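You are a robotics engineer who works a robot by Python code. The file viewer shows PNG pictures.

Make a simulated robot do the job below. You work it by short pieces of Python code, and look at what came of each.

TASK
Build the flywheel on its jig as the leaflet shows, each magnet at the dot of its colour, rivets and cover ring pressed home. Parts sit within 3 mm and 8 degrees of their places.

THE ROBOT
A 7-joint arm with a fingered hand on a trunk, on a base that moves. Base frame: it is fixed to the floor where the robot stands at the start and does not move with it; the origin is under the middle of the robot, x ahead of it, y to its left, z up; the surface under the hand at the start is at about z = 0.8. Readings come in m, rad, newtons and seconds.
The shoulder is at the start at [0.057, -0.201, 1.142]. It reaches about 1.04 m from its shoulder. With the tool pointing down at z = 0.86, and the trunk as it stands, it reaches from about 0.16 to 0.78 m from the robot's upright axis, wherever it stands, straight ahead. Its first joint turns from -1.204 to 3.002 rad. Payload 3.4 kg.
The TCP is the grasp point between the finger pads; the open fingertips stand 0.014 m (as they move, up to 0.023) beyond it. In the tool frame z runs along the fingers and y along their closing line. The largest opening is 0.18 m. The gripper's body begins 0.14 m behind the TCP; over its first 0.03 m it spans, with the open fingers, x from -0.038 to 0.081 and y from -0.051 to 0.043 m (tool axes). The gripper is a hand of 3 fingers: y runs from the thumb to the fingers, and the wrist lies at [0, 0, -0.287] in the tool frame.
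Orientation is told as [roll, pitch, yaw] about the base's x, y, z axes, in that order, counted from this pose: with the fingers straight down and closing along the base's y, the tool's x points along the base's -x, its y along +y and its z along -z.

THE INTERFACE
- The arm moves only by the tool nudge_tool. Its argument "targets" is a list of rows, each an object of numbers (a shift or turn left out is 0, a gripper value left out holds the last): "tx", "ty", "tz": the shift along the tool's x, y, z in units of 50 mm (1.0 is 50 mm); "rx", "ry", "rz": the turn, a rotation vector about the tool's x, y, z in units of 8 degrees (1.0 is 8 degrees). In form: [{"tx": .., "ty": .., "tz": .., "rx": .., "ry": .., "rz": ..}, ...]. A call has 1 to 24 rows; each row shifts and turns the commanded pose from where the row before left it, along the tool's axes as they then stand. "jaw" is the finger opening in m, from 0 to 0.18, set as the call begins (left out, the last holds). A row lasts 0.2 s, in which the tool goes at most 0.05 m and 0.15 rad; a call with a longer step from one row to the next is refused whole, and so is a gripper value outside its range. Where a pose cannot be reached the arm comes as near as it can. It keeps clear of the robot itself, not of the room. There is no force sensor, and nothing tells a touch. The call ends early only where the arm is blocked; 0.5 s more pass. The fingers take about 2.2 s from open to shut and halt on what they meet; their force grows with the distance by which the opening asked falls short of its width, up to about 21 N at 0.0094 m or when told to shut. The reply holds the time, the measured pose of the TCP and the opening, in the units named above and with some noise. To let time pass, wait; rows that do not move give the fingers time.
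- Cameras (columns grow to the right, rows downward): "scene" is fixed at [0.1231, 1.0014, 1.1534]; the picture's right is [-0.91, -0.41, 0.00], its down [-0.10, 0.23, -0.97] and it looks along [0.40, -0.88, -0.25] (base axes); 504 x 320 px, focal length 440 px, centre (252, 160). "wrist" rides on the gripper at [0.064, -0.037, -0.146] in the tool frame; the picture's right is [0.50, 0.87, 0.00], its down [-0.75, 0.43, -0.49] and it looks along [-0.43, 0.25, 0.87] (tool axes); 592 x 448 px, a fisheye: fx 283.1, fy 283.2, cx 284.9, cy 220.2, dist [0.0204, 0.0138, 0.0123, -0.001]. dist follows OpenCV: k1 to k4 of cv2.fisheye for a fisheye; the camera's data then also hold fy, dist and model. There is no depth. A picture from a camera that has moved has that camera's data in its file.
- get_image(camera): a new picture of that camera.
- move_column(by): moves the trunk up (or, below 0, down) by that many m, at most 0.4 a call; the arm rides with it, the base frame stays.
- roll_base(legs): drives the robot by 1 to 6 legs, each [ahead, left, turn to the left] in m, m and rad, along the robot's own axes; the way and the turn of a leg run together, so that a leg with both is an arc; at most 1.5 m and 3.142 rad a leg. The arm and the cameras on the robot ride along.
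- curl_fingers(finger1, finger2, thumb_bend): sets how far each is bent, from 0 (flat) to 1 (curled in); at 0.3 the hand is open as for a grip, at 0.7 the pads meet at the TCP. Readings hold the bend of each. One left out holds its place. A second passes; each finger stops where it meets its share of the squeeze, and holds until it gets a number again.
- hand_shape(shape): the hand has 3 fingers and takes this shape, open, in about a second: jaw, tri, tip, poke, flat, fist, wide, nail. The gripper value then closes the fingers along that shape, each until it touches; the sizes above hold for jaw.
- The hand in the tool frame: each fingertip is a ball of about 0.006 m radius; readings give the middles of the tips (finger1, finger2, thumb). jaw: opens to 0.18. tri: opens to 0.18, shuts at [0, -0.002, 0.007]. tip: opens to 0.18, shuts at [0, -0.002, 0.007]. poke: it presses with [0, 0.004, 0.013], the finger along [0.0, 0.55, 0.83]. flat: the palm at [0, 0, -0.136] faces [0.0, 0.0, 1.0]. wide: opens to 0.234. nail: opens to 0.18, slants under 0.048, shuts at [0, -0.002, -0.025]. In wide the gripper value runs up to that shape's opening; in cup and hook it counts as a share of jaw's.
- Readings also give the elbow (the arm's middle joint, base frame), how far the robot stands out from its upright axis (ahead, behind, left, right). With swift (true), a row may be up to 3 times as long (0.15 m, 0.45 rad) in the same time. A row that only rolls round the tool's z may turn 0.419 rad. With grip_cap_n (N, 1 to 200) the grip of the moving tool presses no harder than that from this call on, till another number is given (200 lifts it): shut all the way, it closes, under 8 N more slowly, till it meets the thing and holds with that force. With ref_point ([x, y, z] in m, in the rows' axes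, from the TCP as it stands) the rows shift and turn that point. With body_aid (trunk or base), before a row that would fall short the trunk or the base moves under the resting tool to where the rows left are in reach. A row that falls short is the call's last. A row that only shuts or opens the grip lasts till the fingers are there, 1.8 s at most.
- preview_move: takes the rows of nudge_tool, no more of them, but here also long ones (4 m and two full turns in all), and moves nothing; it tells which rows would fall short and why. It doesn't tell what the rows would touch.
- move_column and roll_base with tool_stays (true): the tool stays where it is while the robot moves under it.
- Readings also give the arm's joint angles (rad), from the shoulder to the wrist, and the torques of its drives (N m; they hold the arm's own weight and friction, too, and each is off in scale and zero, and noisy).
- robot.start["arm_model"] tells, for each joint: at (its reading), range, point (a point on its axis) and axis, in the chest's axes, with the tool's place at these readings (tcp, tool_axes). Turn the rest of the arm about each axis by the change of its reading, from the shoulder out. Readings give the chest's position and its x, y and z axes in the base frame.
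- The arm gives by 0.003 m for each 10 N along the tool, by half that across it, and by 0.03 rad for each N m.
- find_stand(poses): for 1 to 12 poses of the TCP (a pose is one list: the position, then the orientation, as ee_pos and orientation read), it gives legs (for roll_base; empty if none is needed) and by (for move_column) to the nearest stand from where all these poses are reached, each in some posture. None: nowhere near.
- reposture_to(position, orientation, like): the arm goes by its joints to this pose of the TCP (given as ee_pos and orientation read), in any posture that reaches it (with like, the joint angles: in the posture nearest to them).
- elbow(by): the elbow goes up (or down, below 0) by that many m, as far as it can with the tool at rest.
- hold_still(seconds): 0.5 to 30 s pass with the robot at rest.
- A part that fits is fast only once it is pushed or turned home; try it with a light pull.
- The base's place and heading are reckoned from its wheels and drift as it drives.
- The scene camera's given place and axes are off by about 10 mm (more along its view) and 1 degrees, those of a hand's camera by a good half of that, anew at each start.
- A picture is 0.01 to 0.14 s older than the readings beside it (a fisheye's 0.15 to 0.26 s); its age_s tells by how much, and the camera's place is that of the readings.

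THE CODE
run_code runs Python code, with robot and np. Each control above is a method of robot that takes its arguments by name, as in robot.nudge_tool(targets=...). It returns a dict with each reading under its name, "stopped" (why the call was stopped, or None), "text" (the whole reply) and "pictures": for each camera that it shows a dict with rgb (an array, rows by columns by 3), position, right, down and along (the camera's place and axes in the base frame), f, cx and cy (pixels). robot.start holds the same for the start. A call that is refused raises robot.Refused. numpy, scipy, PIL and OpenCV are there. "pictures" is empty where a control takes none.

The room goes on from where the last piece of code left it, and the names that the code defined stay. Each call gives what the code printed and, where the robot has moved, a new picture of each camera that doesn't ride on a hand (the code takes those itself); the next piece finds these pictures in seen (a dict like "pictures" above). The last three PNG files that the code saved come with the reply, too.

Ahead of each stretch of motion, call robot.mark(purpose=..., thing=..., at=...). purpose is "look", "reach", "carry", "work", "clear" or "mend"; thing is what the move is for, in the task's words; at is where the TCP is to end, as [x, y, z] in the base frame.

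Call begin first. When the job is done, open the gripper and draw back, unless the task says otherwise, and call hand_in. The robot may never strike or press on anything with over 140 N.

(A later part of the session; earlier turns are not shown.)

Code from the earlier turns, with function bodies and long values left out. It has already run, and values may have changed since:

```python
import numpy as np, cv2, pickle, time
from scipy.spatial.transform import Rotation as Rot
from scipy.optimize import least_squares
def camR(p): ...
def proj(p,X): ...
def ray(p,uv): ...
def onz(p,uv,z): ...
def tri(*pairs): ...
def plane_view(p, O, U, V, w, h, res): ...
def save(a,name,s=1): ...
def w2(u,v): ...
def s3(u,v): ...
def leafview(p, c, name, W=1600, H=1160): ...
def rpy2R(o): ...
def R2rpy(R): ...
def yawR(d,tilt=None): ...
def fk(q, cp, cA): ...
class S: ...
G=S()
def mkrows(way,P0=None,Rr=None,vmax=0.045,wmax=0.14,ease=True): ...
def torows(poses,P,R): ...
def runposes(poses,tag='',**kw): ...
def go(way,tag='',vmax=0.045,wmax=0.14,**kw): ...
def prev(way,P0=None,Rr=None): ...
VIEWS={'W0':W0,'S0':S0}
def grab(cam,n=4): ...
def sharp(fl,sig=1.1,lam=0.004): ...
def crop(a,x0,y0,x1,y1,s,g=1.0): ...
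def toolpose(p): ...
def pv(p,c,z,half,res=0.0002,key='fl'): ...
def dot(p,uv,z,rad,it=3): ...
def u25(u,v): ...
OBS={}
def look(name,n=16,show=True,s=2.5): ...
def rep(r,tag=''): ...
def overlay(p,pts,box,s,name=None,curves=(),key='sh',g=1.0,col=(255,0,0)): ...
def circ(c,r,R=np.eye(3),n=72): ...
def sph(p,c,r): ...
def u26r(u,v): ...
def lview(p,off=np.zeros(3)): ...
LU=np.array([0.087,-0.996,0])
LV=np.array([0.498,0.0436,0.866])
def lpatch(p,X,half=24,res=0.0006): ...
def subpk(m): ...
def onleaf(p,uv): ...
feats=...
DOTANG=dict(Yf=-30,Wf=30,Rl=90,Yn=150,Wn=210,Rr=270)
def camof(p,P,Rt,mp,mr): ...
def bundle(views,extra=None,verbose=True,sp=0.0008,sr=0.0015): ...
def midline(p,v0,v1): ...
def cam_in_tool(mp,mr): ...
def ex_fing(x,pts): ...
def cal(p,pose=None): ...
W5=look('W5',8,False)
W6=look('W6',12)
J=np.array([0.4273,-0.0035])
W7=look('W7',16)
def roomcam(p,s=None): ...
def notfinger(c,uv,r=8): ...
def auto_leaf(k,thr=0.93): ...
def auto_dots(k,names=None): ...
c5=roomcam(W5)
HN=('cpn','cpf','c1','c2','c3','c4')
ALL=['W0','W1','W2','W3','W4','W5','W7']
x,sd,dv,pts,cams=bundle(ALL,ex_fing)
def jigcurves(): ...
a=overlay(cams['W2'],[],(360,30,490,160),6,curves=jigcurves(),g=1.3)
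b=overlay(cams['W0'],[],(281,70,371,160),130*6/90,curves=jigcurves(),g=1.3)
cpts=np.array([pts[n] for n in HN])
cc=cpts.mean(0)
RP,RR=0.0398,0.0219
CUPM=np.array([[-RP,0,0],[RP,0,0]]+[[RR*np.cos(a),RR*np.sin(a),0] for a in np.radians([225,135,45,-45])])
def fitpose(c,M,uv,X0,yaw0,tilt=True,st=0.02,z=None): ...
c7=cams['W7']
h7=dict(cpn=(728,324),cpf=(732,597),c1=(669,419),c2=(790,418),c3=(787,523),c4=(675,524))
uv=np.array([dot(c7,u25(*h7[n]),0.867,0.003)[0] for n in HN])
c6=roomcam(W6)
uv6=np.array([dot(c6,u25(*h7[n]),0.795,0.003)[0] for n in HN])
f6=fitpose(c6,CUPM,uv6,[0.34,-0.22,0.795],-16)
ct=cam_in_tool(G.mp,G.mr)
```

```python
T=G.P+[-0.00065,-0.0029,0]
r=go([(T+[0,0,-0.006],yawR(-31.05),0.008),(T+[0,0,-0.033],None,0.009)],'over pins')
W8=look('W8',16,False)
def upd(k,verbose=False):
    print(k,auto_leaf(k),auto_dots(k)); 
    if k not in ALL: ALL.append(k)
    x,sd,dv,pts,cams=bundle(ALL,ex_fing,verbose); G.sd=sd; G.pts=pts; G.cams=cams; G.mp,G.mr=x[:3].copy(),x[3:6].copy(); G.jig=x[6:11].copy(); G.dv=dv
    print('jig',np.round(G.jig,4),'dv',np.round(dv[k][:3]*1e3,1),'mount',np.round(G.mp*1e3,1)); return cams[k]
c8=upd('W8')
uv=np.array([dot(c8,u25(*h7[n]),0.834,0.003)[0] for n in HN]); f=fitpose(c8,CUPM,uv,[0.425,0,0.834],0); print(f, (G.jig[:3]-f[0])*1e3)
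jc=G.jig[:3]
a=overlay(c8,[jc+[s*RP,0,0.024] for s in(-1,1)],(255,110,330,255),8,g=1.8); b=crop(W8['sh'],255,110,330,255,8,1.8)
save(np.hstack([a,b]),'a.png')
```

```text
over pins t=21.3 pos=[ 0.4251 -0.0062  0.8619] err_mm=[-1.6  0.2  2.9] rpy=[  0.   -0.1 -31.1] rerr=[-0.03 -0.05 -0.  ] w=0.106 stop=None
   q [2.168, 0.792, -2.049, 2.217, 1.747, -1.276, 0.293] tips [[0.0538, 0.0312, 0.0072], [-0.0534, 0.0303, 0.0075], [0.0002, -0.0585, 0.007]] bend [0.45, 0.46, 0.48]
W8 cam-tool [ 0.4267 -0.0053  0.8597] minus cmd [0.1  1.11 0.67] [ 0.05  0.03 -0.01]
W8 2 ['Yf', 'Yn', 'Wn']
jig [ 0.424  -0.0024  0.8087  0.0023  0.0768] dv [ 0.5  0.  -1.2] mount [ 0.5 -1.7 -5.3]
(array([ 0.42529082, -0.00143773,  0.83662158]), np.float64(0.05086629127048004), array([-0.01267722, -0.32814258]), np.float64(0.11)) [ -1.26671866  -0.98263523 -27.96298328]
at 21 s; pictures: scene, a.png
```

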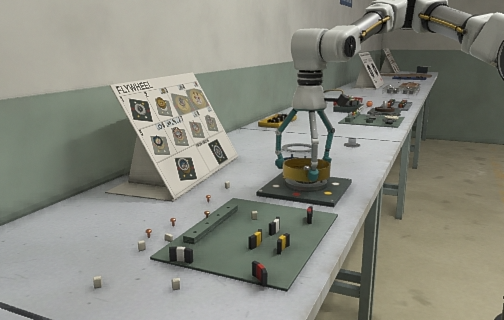

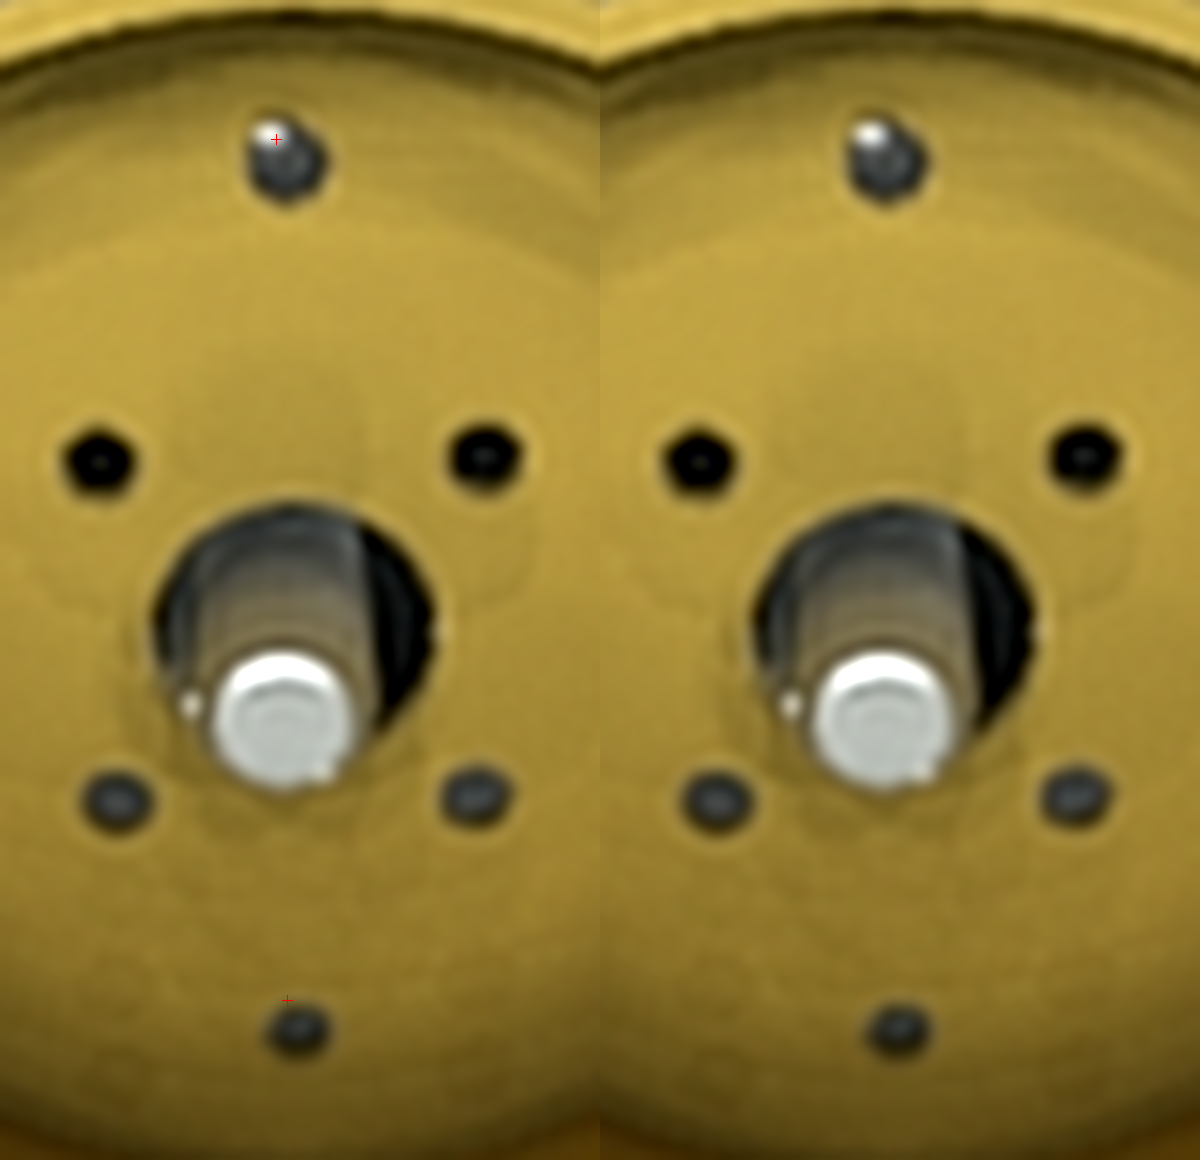

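```python
T=G.P+[-0.0012,-0.0010,0]
r=go([(T+[0,0,-0.0005],None),(T+[0,0,-0.003],None),(T+[0,0,-0.0148],None,0.004)],'seat')
W9=look('W9',16,False)
c9=upd('W9')
uv=np.array([dot(c9,u25(*h7[n]),0.822,0.003)[0] for n in HN[2:]]); f=fitpose(c9,CUPM[2:],uv,[0.425,0,0.822],0); print(f, (G.jig[:3]-f[0])*1e3)
save(crop(W9['sh'],170,70,410,300,5,1.6),'a.png')
```

```text
seat t=22.8 pos=[ 0.4264 -0.0078  0.846 ] err_mm=[ 0.9 -0.4  1.8] rpy=[  0.   -0.1 -31.1] rerr=[-0.03 -0.05 -0.  ] w=0.106 stop=None
   q [2.142, 0.794, -2.063, 2.222, 1.709, -1.26, 0.302] tips [[0.0538, 0.0312, 0.0072], [-0.0534, 0.0303, 0.0075], [0.0002, -0.0585, 0.007]] bend [0.45, 0.45, 0.48]
W9 cam-tool [ 0.4253 -0.0076  0.8455] minus cmd [-0.11 -0.23  1.26] [-0.01 -0.05  0.01]
W9 2 ['Yf', 'Yn', 'Wn']
jig [ 0.4254 -0.0024  0.8088  0.0034  0.0768] dv [ 0.7  0.8 -0.1] mount [ 0.2 -1.5 -5.5]
(array([ 0.42588632, -0.00283659,  0.82373103]), np.float64(-0.05528743402697514), array([-0.26014704, -0.38662851]), np.float64(0.11)) [ -0.48232885   0.46296262 -14.93579483]
at 23 s; pictures: scene, a.png
```

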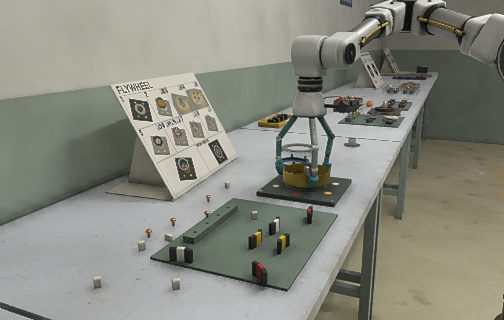

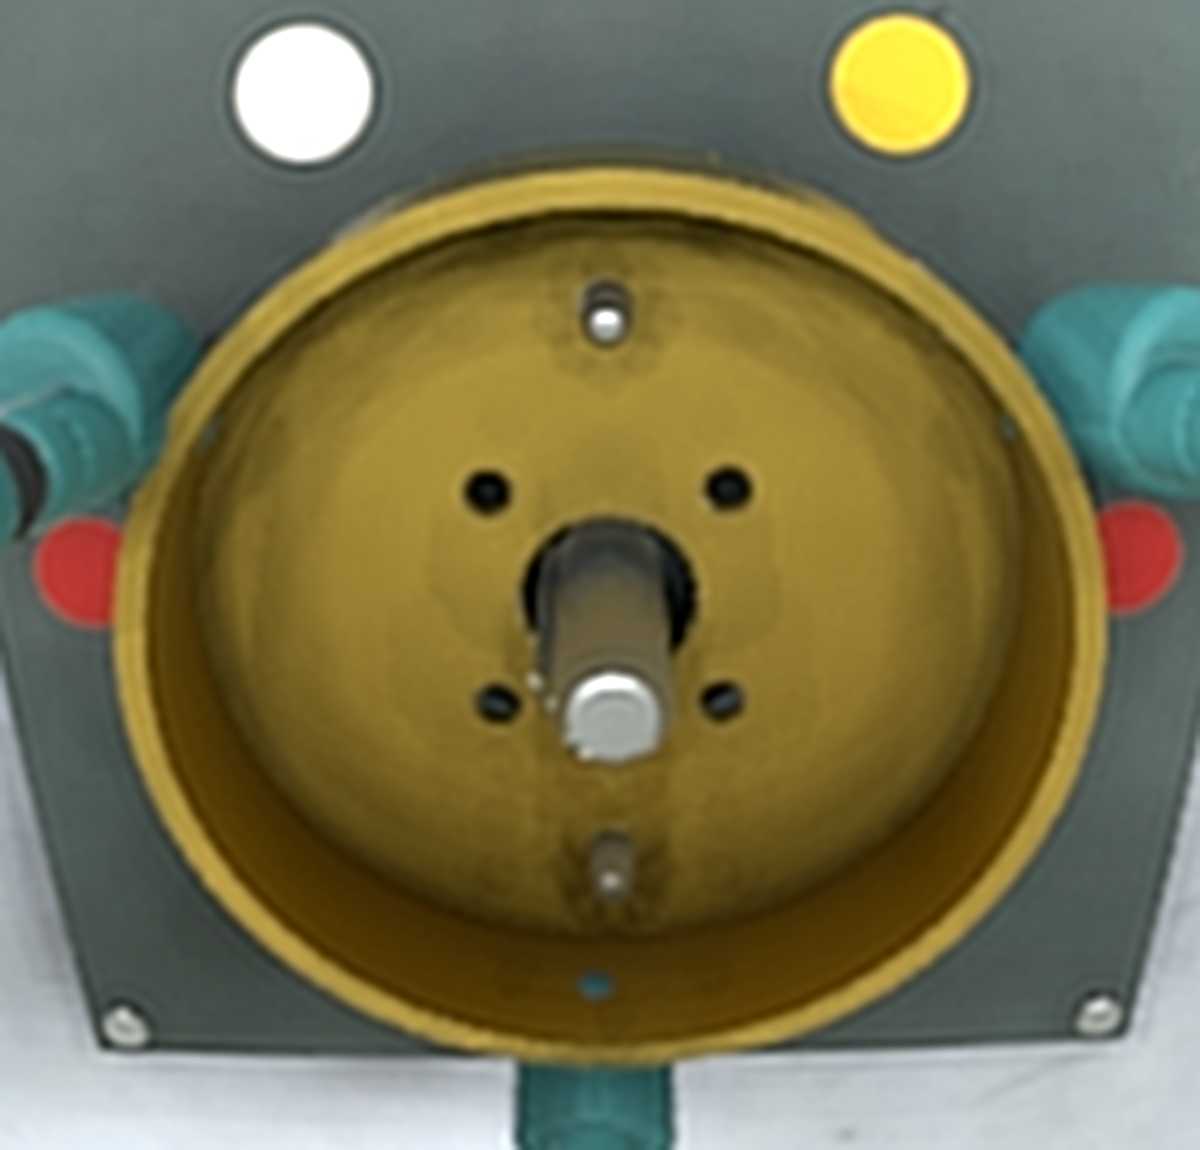

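```python
cams=G.cams
a=crop(VIEWS['W2']['sh'],20,158,64,206,14,1.4); b=crop(VIEWS['W3']['sh'],20,158,64,206,14,1.4); c=crop(W6['sh'],38,295,82,343,14,1.4)
save(np.hstack([a,b,c]),'a.png')
X,e=tri((cams['W2'],u25(82,479)),(roomcam(W6),u25(139,829))); print(X,e)
im,_=pv(cams['W2'],X,X[2],0.04,0.0001,'sh'); im2,_=pv(cams['W2'],X,X[2]-0.023,0.04,0.0001,'sh'); save((np.hstack([im,im2])*1.4).clip(0,255).astype(np.uint8),'b.png')
```

```text
[ 0.41969419 -0.52934902  0.82334449] [array([-1.4, -0.1]), array([ 1.7, -0. ])]
at 23 s; pictures: a.png, b.png
```

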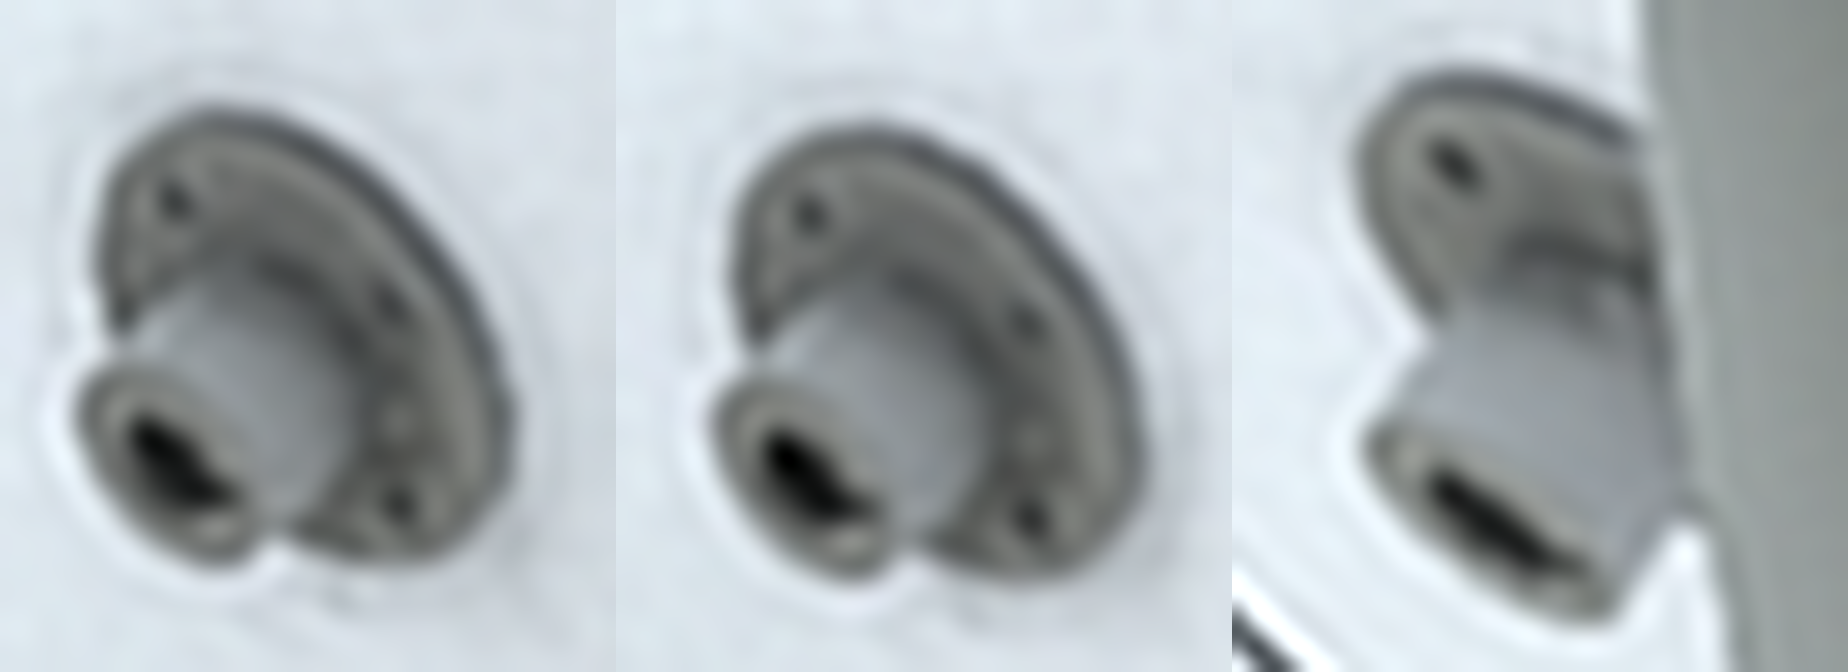

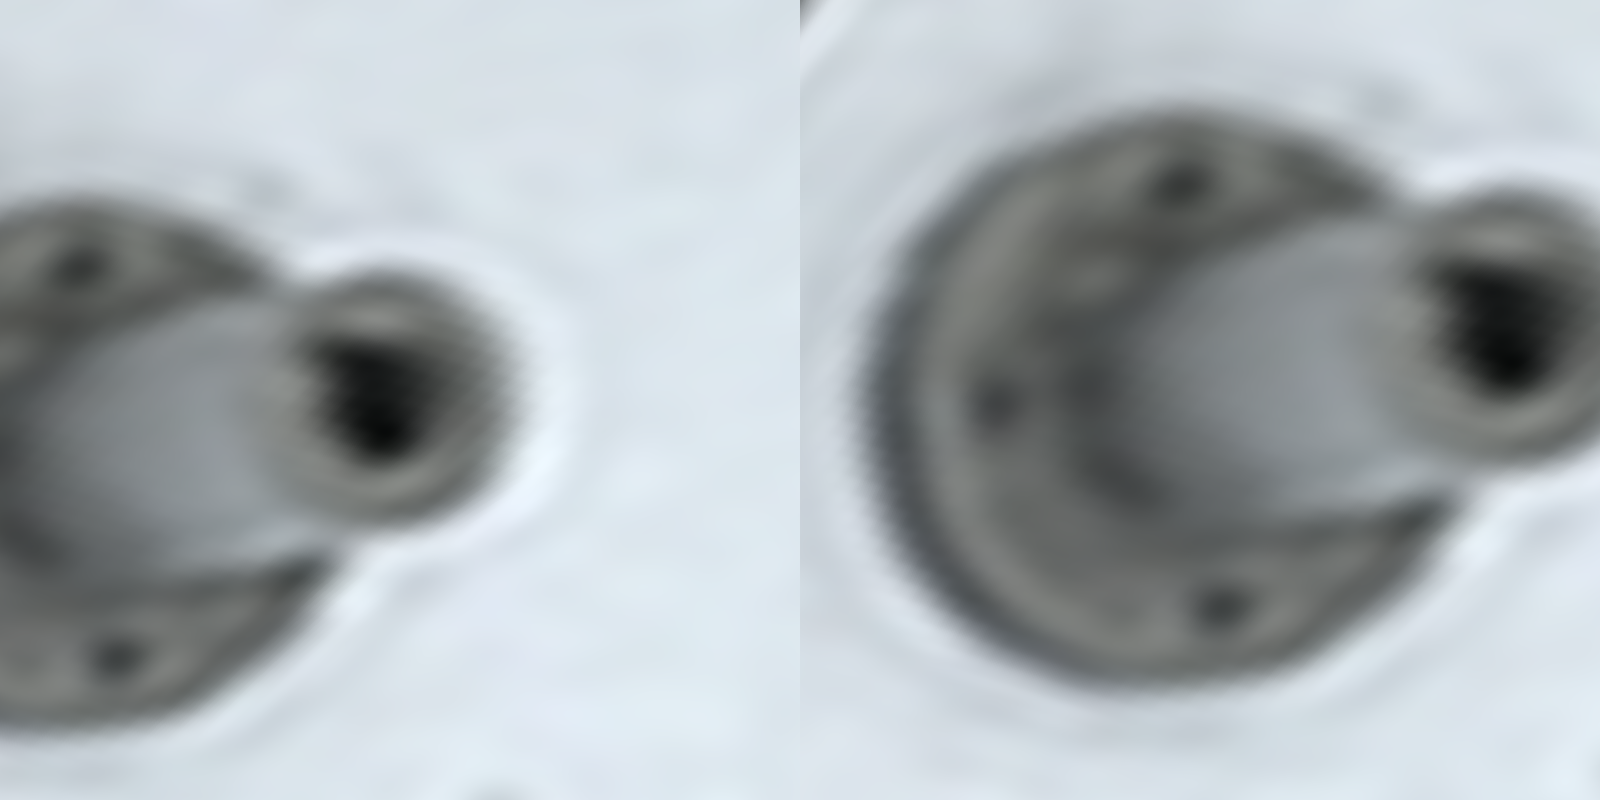

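```python
hubP=np.array([0.4225,-0.527,0.875])
prev([(G.P+[0,0,0.06],G.R),(hubP+[0,0.2,0.03],yawR(10)),(hubP,yawR(40)),(hubP-[0,0,0.055],yawR(40)),([0.426,-0.25,0.9],yawR(-30)),([0.426,-0.005,0.9],yawR(-100)),([0.426,-0.005,0.845],yawR(-100))])
```

```text
every row is in reach
fingertips at the last pose, as now bent (base frame): [[0.466, 0.042, 0.839], [0.448, -0.062, 0.839], [0.368, 0.006, 0.839]]
at 23 s; pictures: scene
```

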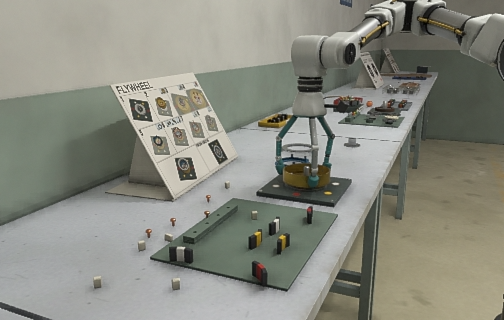

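```python
r=go([(G.P+[0,0,-0.0012],None)],'down')
robot.mark(purpose='clear',thing='flywheel cup',at=(G.P+[0,0,0.05]).tolist())
r=go([(G.P,None)],'open',jaw=0.14)
r=go([(G.P+[0,0,0.015],None),(G.P+[0,0,0.055],None,0.02)],'up')
W10=look('W10',16)
c10=upd('W10')
uv=np.array([dot(c10,proj(c10,G.jig[:3]+m+[0,0,0.014]),0.822,0.003)[0] for m in CUPM[2:]]); f=fitpose(c10,CUPM[2:],uv,[0.425,0,0.822],0); print(f, (G.jig[:3]-f[0])*1e3)
```

```text
down t=23.3 pos=[ 0.4266 -0.0075  0.8445] err_mm=[ 1.1 -0.1  1.5] rpy=[  0.   -0.2 -31.1] rerr=[-0.09 -0.15 -0.  ] w=0.106 stop=None
   q [2.14, 0.794, -2.063, 2.224, 1.705, -1.258, 0.305] tips [[0.0538, 0.0312, 0.0072], [-0.0534, 0.0303, 0.0075], [0.0002, -0.0585, 0.007]] bend [0.45, 0.45, 0.48]
open t=24.6 pos=[ 0.425  -0.0086  0.8446] err_mm=[-0.5 -1.2  1.6] rpy=[  0.   -0.1 -31.1] rerr=[-0.03 -0.05 -0.  ] w=0.1374 stop=None
   q [2.136, 0.794, -2.065, 2.222, 1.705, -1.258, 0.302] tips [[0.0662, 0.0384, 0.0065], [-0.0665, 0.0368, 0.0068], [-0.0008, -0.0775, 0.0073]] bend [0.39, 0.39, 0.4]
up t=25.8 pos=[ 0.424  -0.0074  0.8976] err_mm=[-1.5 -0.  -0.4] rpy=[  0.    0.1 -31.1] rerr=[ 0.03  0.05 -0.  ] w=0.1375 stop=None
   q [2.18, 0.801, -1.997, 2.201, 1.803, -1.332, 0.271] tips [[0.0662, 0.0384, 0.0065], [-0.0665, 0.0368, 0.0068], [-0.0008, -0.0775, 0.0073]] bend [0.39, 0.39, 0.4]
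W10 cam-tool [ 0.4239 -0.0065  0.896 ] minus cmd [-1.55  0.91 -2.01] [-0.    0.08  0.03]
W10 2 ['Yn', 'Wn']
jig [ 0.4255 -0.0024  0.809   0.0035  0.0768] dv [0.5 0.4 0.4] mount [ 0.2 -1.6 -5.7]
(array([ 0.42619595, -0.00247408,  0.82054091]), np.float64(-0.1429641123519201), array([-0.72966289, -0.01351755]), np.float64(0.12)) [ -0.73028786   0.04602481 -11.52602674]
at 26 s; pictures: scene, W10.png
```

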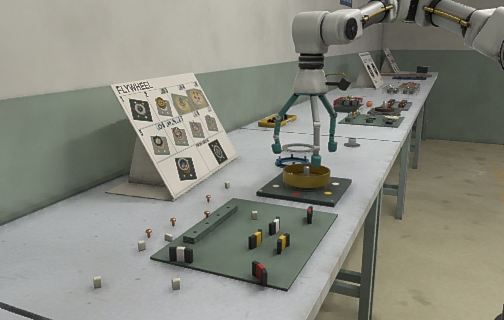

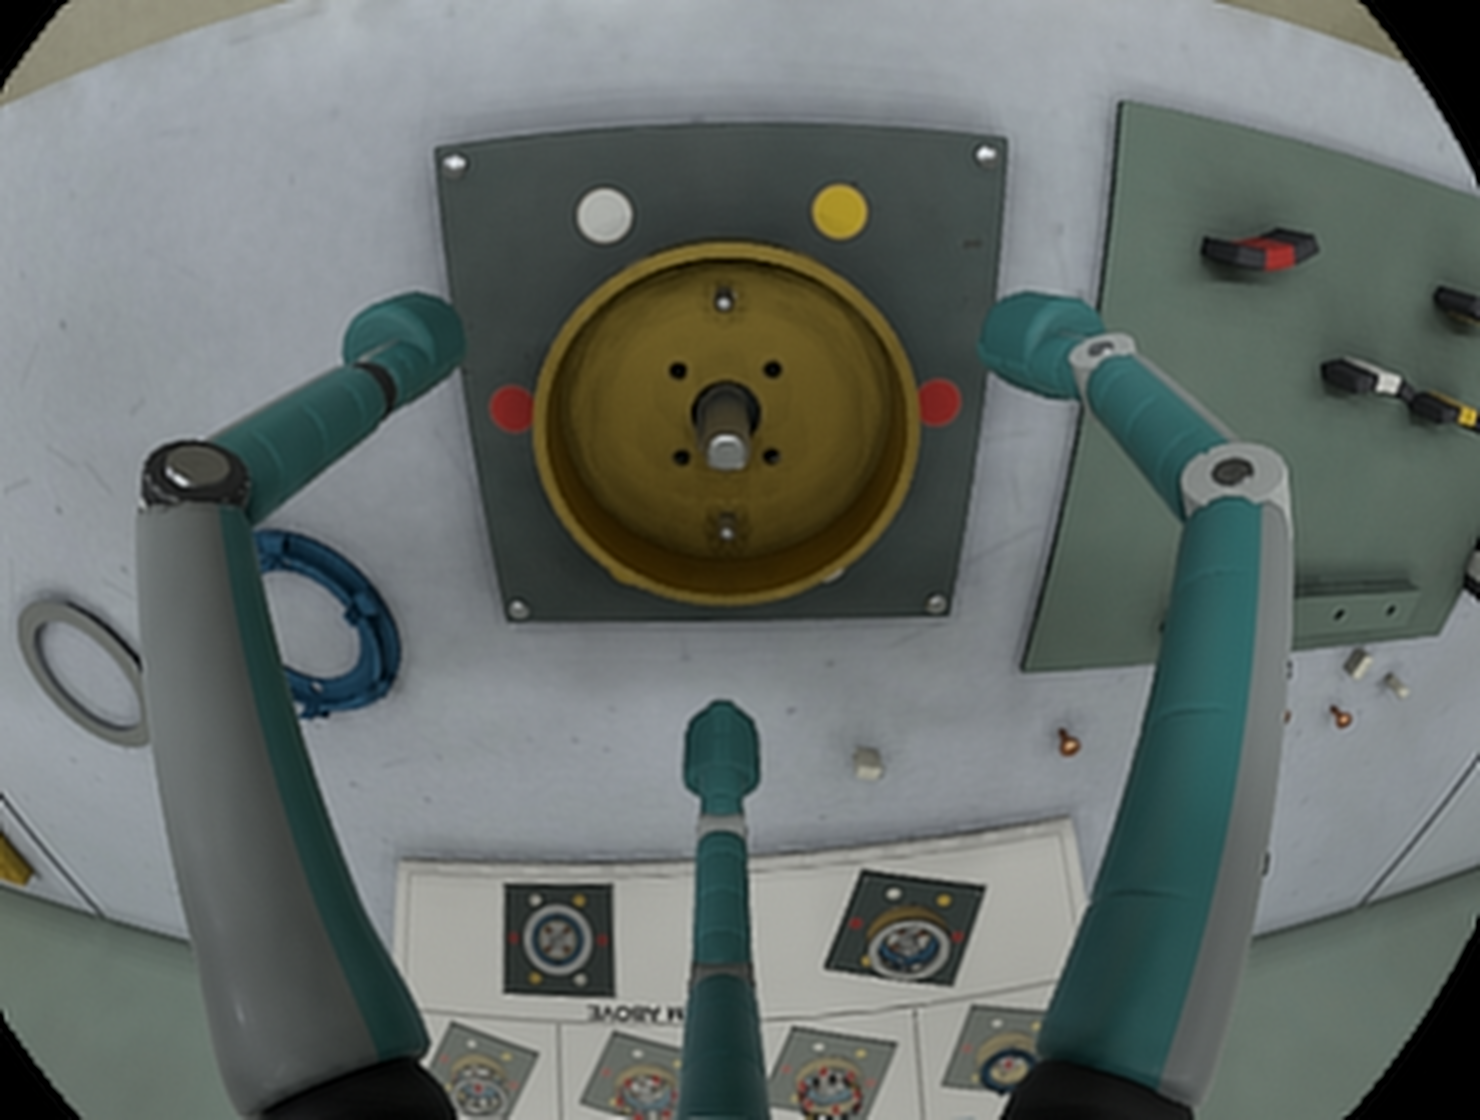

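```python
robot.mark(purpose='reach',thing='hub',at=[0.4225,-0.527,0.822])
r=go([(hubP+[0,0.06,0.02],yawR(36),0.045),(hubP,yawR(40),0.025)],'over hub',jaw=0.07)
W11=look('W11',20)
```

```text
over hub t=29.1 pos=[ 0.4219 -0.5278  0.8761] err_mm=[-0.6 -0.8  1.1] rpy=[ 0.1 -0.1 40. ] rerr=[ 0.16 -0.01 -0.01] w=0.0709 stop=None
   q [2.047, 1.405, -1.943, 1.436, 1.627, -1.56, -2.25] tips [[0.0362, 0.0214, 0.0066], [-0.0362, 0.0217, 0.0078], [-0.0001, -0.0399, 0.0072]] bend [0.55, 0.54, 0.54]
W11 cam-tool [ 0.4212 -0.5262  0.8756] minus cmd [-1.34  0.75  0.57] [ 0.12 -0.05 -0.07]
at 29 s; pictures: scene, W11.png
```

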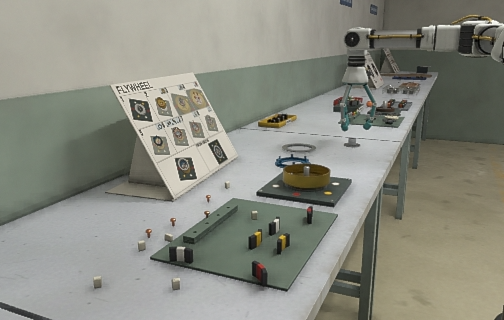

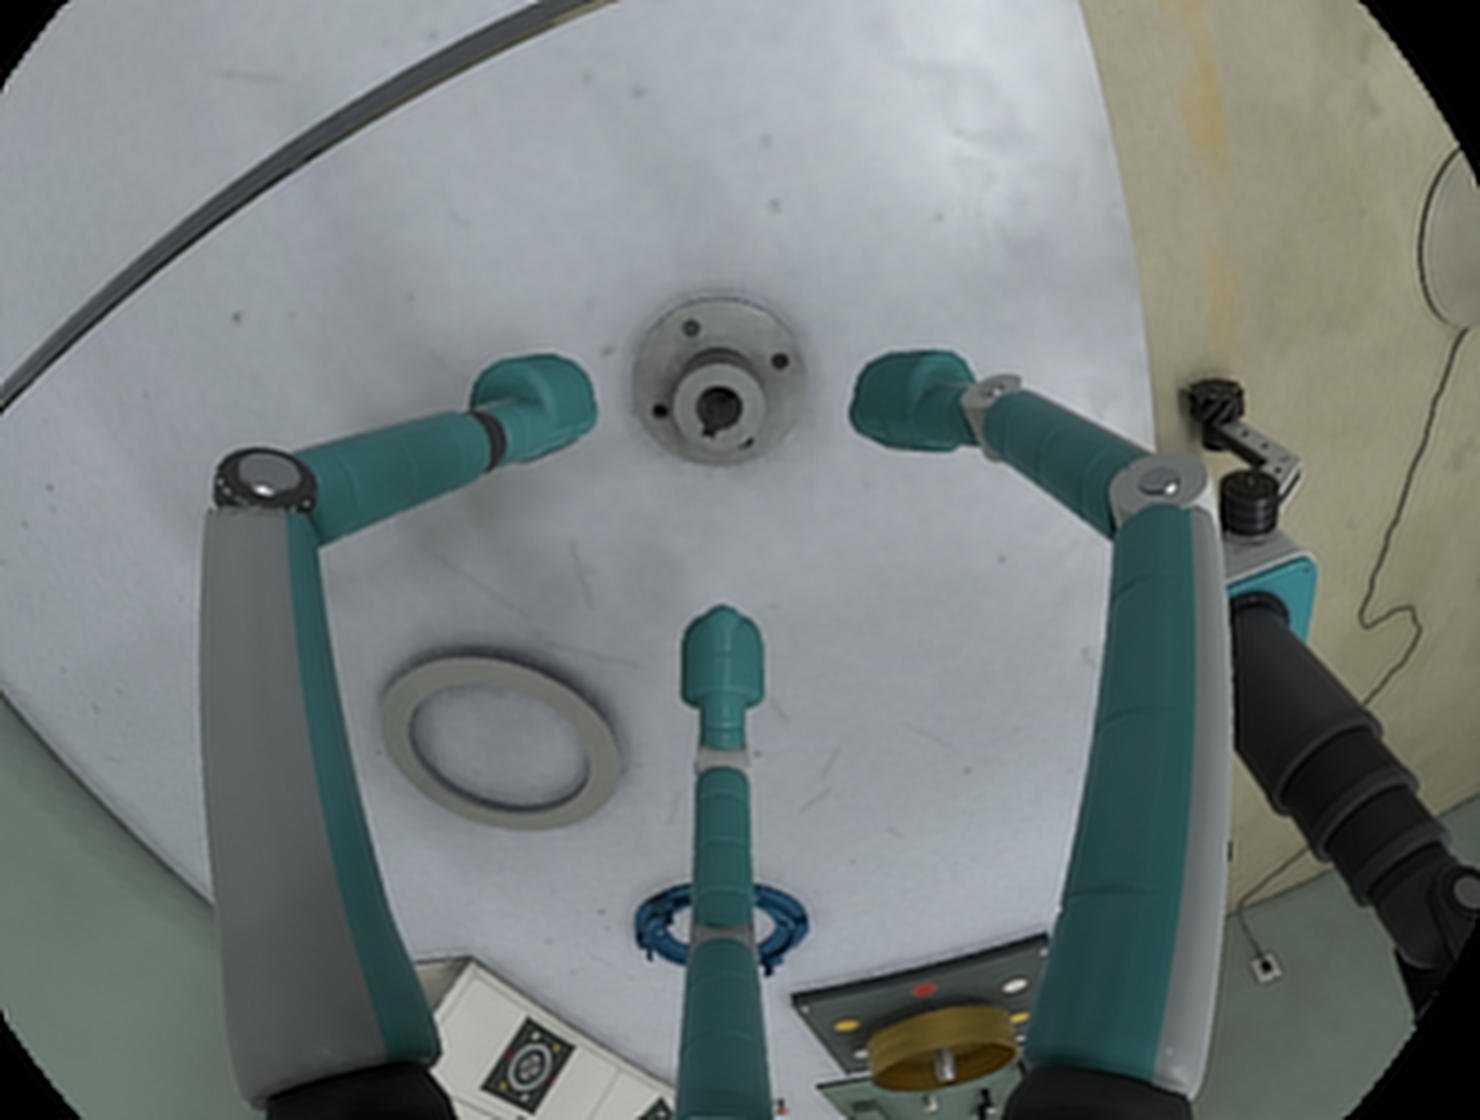

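```python
from scipy.ndimage import map_coordinates, gaussian_filter1d
def edges(c,Pts,Nrm,rng=0.002,sign=0,key='sh',w=(0.3,0.5,0.2),step=0.00005,minq=0):
    """for 3D points with 3D normals: the pixel of the strongest edge along the normal"""
    img=c[key]@np.array(w,np.float32); s=np.arange(-rng,rng+step/2,step)
    Y=Pts[:,None,:]+s[None,:,None]*Nrm[:,None,:]; uv=proj(c,Y)
    v=map_coordinates(img,[uv[...,1],uv[...,0]],order=3,mode='nearest')
    g=np.gradient(gaussian_filter1d(v,2,axis=1),axis=1); g=np.abs(g) if sign==0 else g*sign
    i=np.argmax(g,1); ok=(i>1)&(i<len(s)-2); q=g[np.arange(len(i)),i]
    return uv[np.arange(len(i)),i],ok&(q>minq),q,s[i]
def circ_edges(c,C,r,a0=0,a1=360,n=60,**kw):
    t=np.radians(np.linspace(a0,a1,n,endpoint=False)); N=np.stack([np.cos(t),np.sin(t),0*t],1)
    uv,ok,q,s=edges(c,np.asarray(C)+r*N,N,**kw); return uv[ok]
def fitcirc(c,uv,z,C0,r0,fixr=False):
    X=onz(c,uv,z)
    s=least_squares(lambda v:np.r_[np.linalg.norm(X[:,:2]-v[:2],axis=1)-v[2],(v[2]-r0)*(1e3 if fixr else 0)],[C0[0],C0[1],r0],loss='soft_l1',f_scale=0.0002,x_scale=0.001)
    return np.array([s.x[0],s.x[1],z]),s.x[2],np.median(np.abs(s.fun[:-1]))
def findcirc(c,C,r,it=2,fixr=False,**kw):
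    for i in range(it):
        uv=circ_edges(c,C,r,**kw); C,r,e=fitcirc(c,uv,C[2],C,r,fixr)
    return C,r,e
c=cal(W11)
uv=np.array([dot(c,u25(*q),0.80,0.003)[0] for q in[(660,411),(691,328),(780,360)]])
HUBM=np.array([[RR*np.cos(a),RR*np.sin(a),0] for a in np.radians([-45,-135,135,45])])  # keyway along +x
f=fitpose(c,HUBM[:3],uv,[0.42,-0.527,0.80],50,st=0.003); print(f)
hc=f[0]
print('flange',findcirc(c,hc,0.028,rng=0.003,sign=1))
for z in(0.820,0.823,0.826): print('boss',findcirc(c,np.r_[onz(c,u25(719,407),z)],0.0135,rng=0.002,sign=-1),'bore',findcirc(c,np.r_[onz(c,u25(719,407),z)],0.0068,rng=0.002,sign=1))
im,_=pv(c,hc,0.823,0.035,0.0001,'sh'); im2,_=pv(c,hc,hc[2],0.035,0.0001,'sh'); save((np.hstack([im,im2])*1.4).clip(0,255).astype(np.uint8),'b.png')
```

```text
(array([ 0.42053386, -0.53076884,  0.79586511]), np.float64(49.15875919930719), array([-0.03795969,  0.09967979]), np.float64(0.26))
flange (array([ 0.42051256, -0.53131227,  0.79586511]), np.float64(0.030303236991687875), np.float64(0.00016777269226079562))
boss (array([ 0.42050532, -0.53130563,  0.82      ]), np.float64(0.013903309448385394), np.float64(6.842426798465712e-05)) bore (array([ 0.42061849, -0.53102   ,  0.82      ]), np.float64(0.007099212294193342), np.float64(6.985895545109965e-05))
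boss (array([ 0.42015697, -0.53226238,  0.823     ]), np.float64(0.01370162078209403), np.float64(6.479517571077349e-05)) bore (array([ 0.420272  , -0.53197619,  0.823     ]), np.float64(0.006996734889539187), np.float64(7.066022562782605e-05))
boss (array([ 0.41981021, -0.5332183 ,  0.826     ]), np.float64(0.013501715287322396), np.float64(6.233110111335521e-05)) bore (array([ 0.41992173, -0.53293863,  0.826     ]), np.float64(0.006901474438181038), np.float64(7.286142413745218e-05))
at 29 s; pictures: b.png
```

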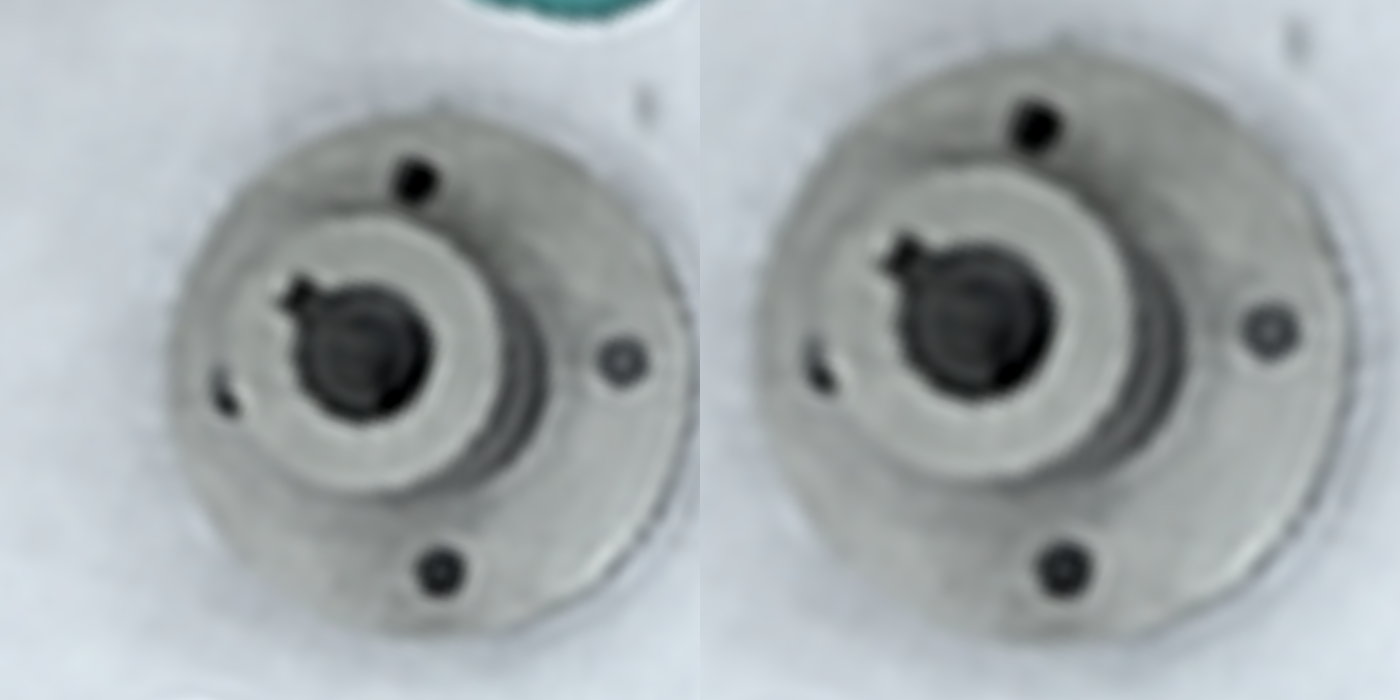

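```python
T=np.array([0.4212,-0.5320,0.819])
r=go([(T+[0,0,0.025],None,0.018),(T,None,0.010)],'down',jaw=0.05)
W12=look('W12',8,False)
r=go([(G.P,None)],'close',jaw=0.0)
W13=look('W13',16)
```

```text
down t=30.7 pos=[ 0.4212 -0.5316  0.8209] err_mm=[0.  0.4 1.9] rpy=[ 0.1 -0.1 40. ] rerr=[ 0.12 -0.05 -0.01] w=0.0511 stop=None
   q [1.951, 1.408, -1.95, 1.429, 1.623, -1.449, -2.258] tips [[0.0273, 0.0155, 0.0072], [-0.0268, 0.016, 0.0069], [-0.0002, -0.0322, 0.0069]] bend [0.59, 0.59, 0.59]
W12 cam-tool [ 0.4196 -0.5311  0.8191] minus cmd [-1.58  0.86  0.12] [-0.01 -0.08  0.02]
close t=33.0 pos=[ 0.4212 -0.532   0.82  ] err_mm=[0. 0. 1.] rpy=[ 0.1 -0.1 40. ] rerr=[ 0.12 -0.05 -0.01] w=0.0235 stop=None
   q [1.95, 1.408, -1.95, 1.426, 1.625, -1.447, -2.262] tips [[0.0148, 0.0088, 0.0071], [-0.0162, 0.0094, 0.0078], [0.0003, -0.0138, 0.0058]] bend [0.65, 0.65, 0.66]
W13 cam-tool [ 0.42   -0.5314  0.8177] minus cmd [-1.2   0.55 -1.26] [ 0.03 -0.03  0.01]
at 33 s; pictures: scene, W13.png
```

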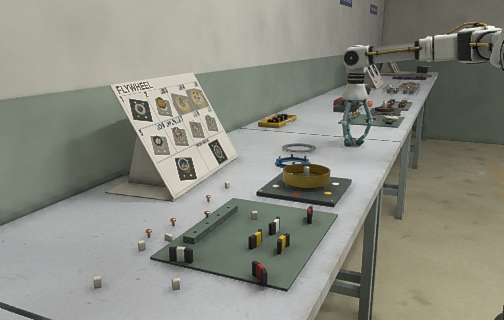

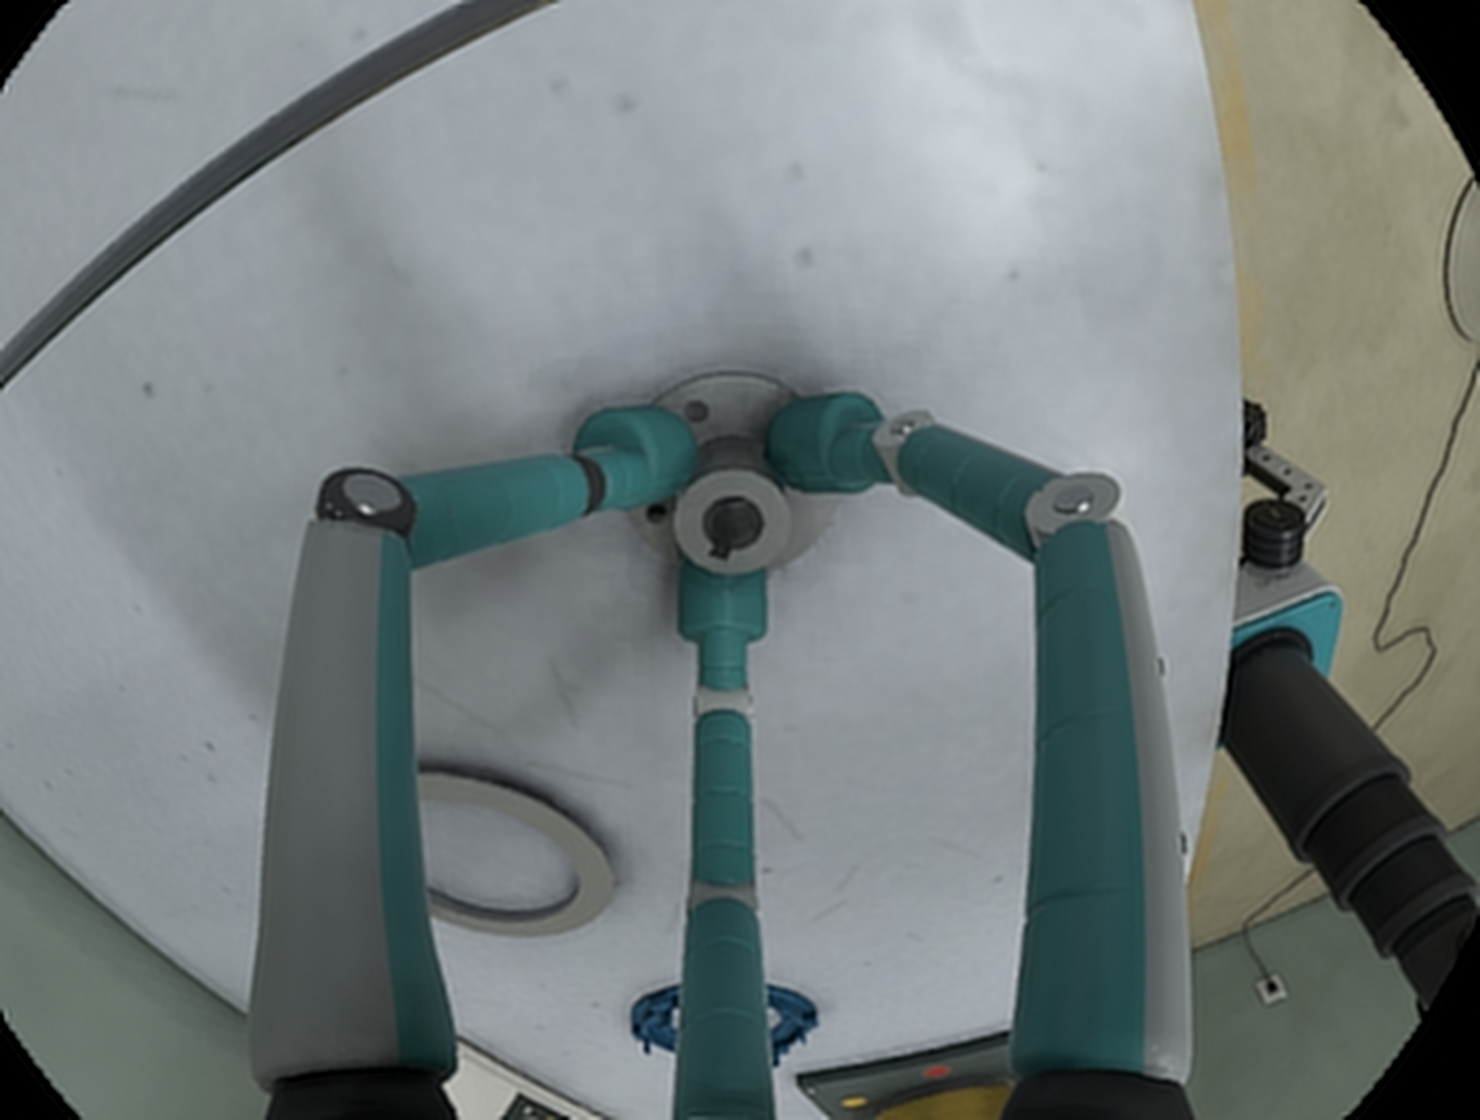

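```python
robot.mark(purpose='carry',thing='hub',at=[0.428,-0.005,0.85])
r=go([(G.P+[0,0,0.03],None,0.015),([0.422,-0.48,0.895],yawR(27),0.035),([0.4275,-0.04,0.897],yawR(-95),0.04),([0.4275,-0.005,0.892],yawR(-99.2),0.018)],'over jig')
W14=look('W14',20)
```

```text
over jig t=38.2 pos=[ 0.4264 -0.0039  0.8918] err_mm=[-1.1  1.1 -0.2] rpy=[  0.1  -0.1 -99. ] rerr=[-0.07 -0.05  0.19] w=0.0241 stop=None
   q [2.033, 0.824, -1.869, 2.196, 1.733, -1.407, 1.48] tips [[0.0153, 0.0098, 0.0057], [-0.0161, 0.0092, 0.0065], [0.0003, -0.0129, 0.006]] bend [0.66, 0.65, 0.66]
W14 cam-tool [ 0.4251 -0.0043  0.8907] minus cmd [-2.38  0.69 -1.32] [-0.07  0.01  0.12]
at 38 s; pictures: scene, W14.png
```

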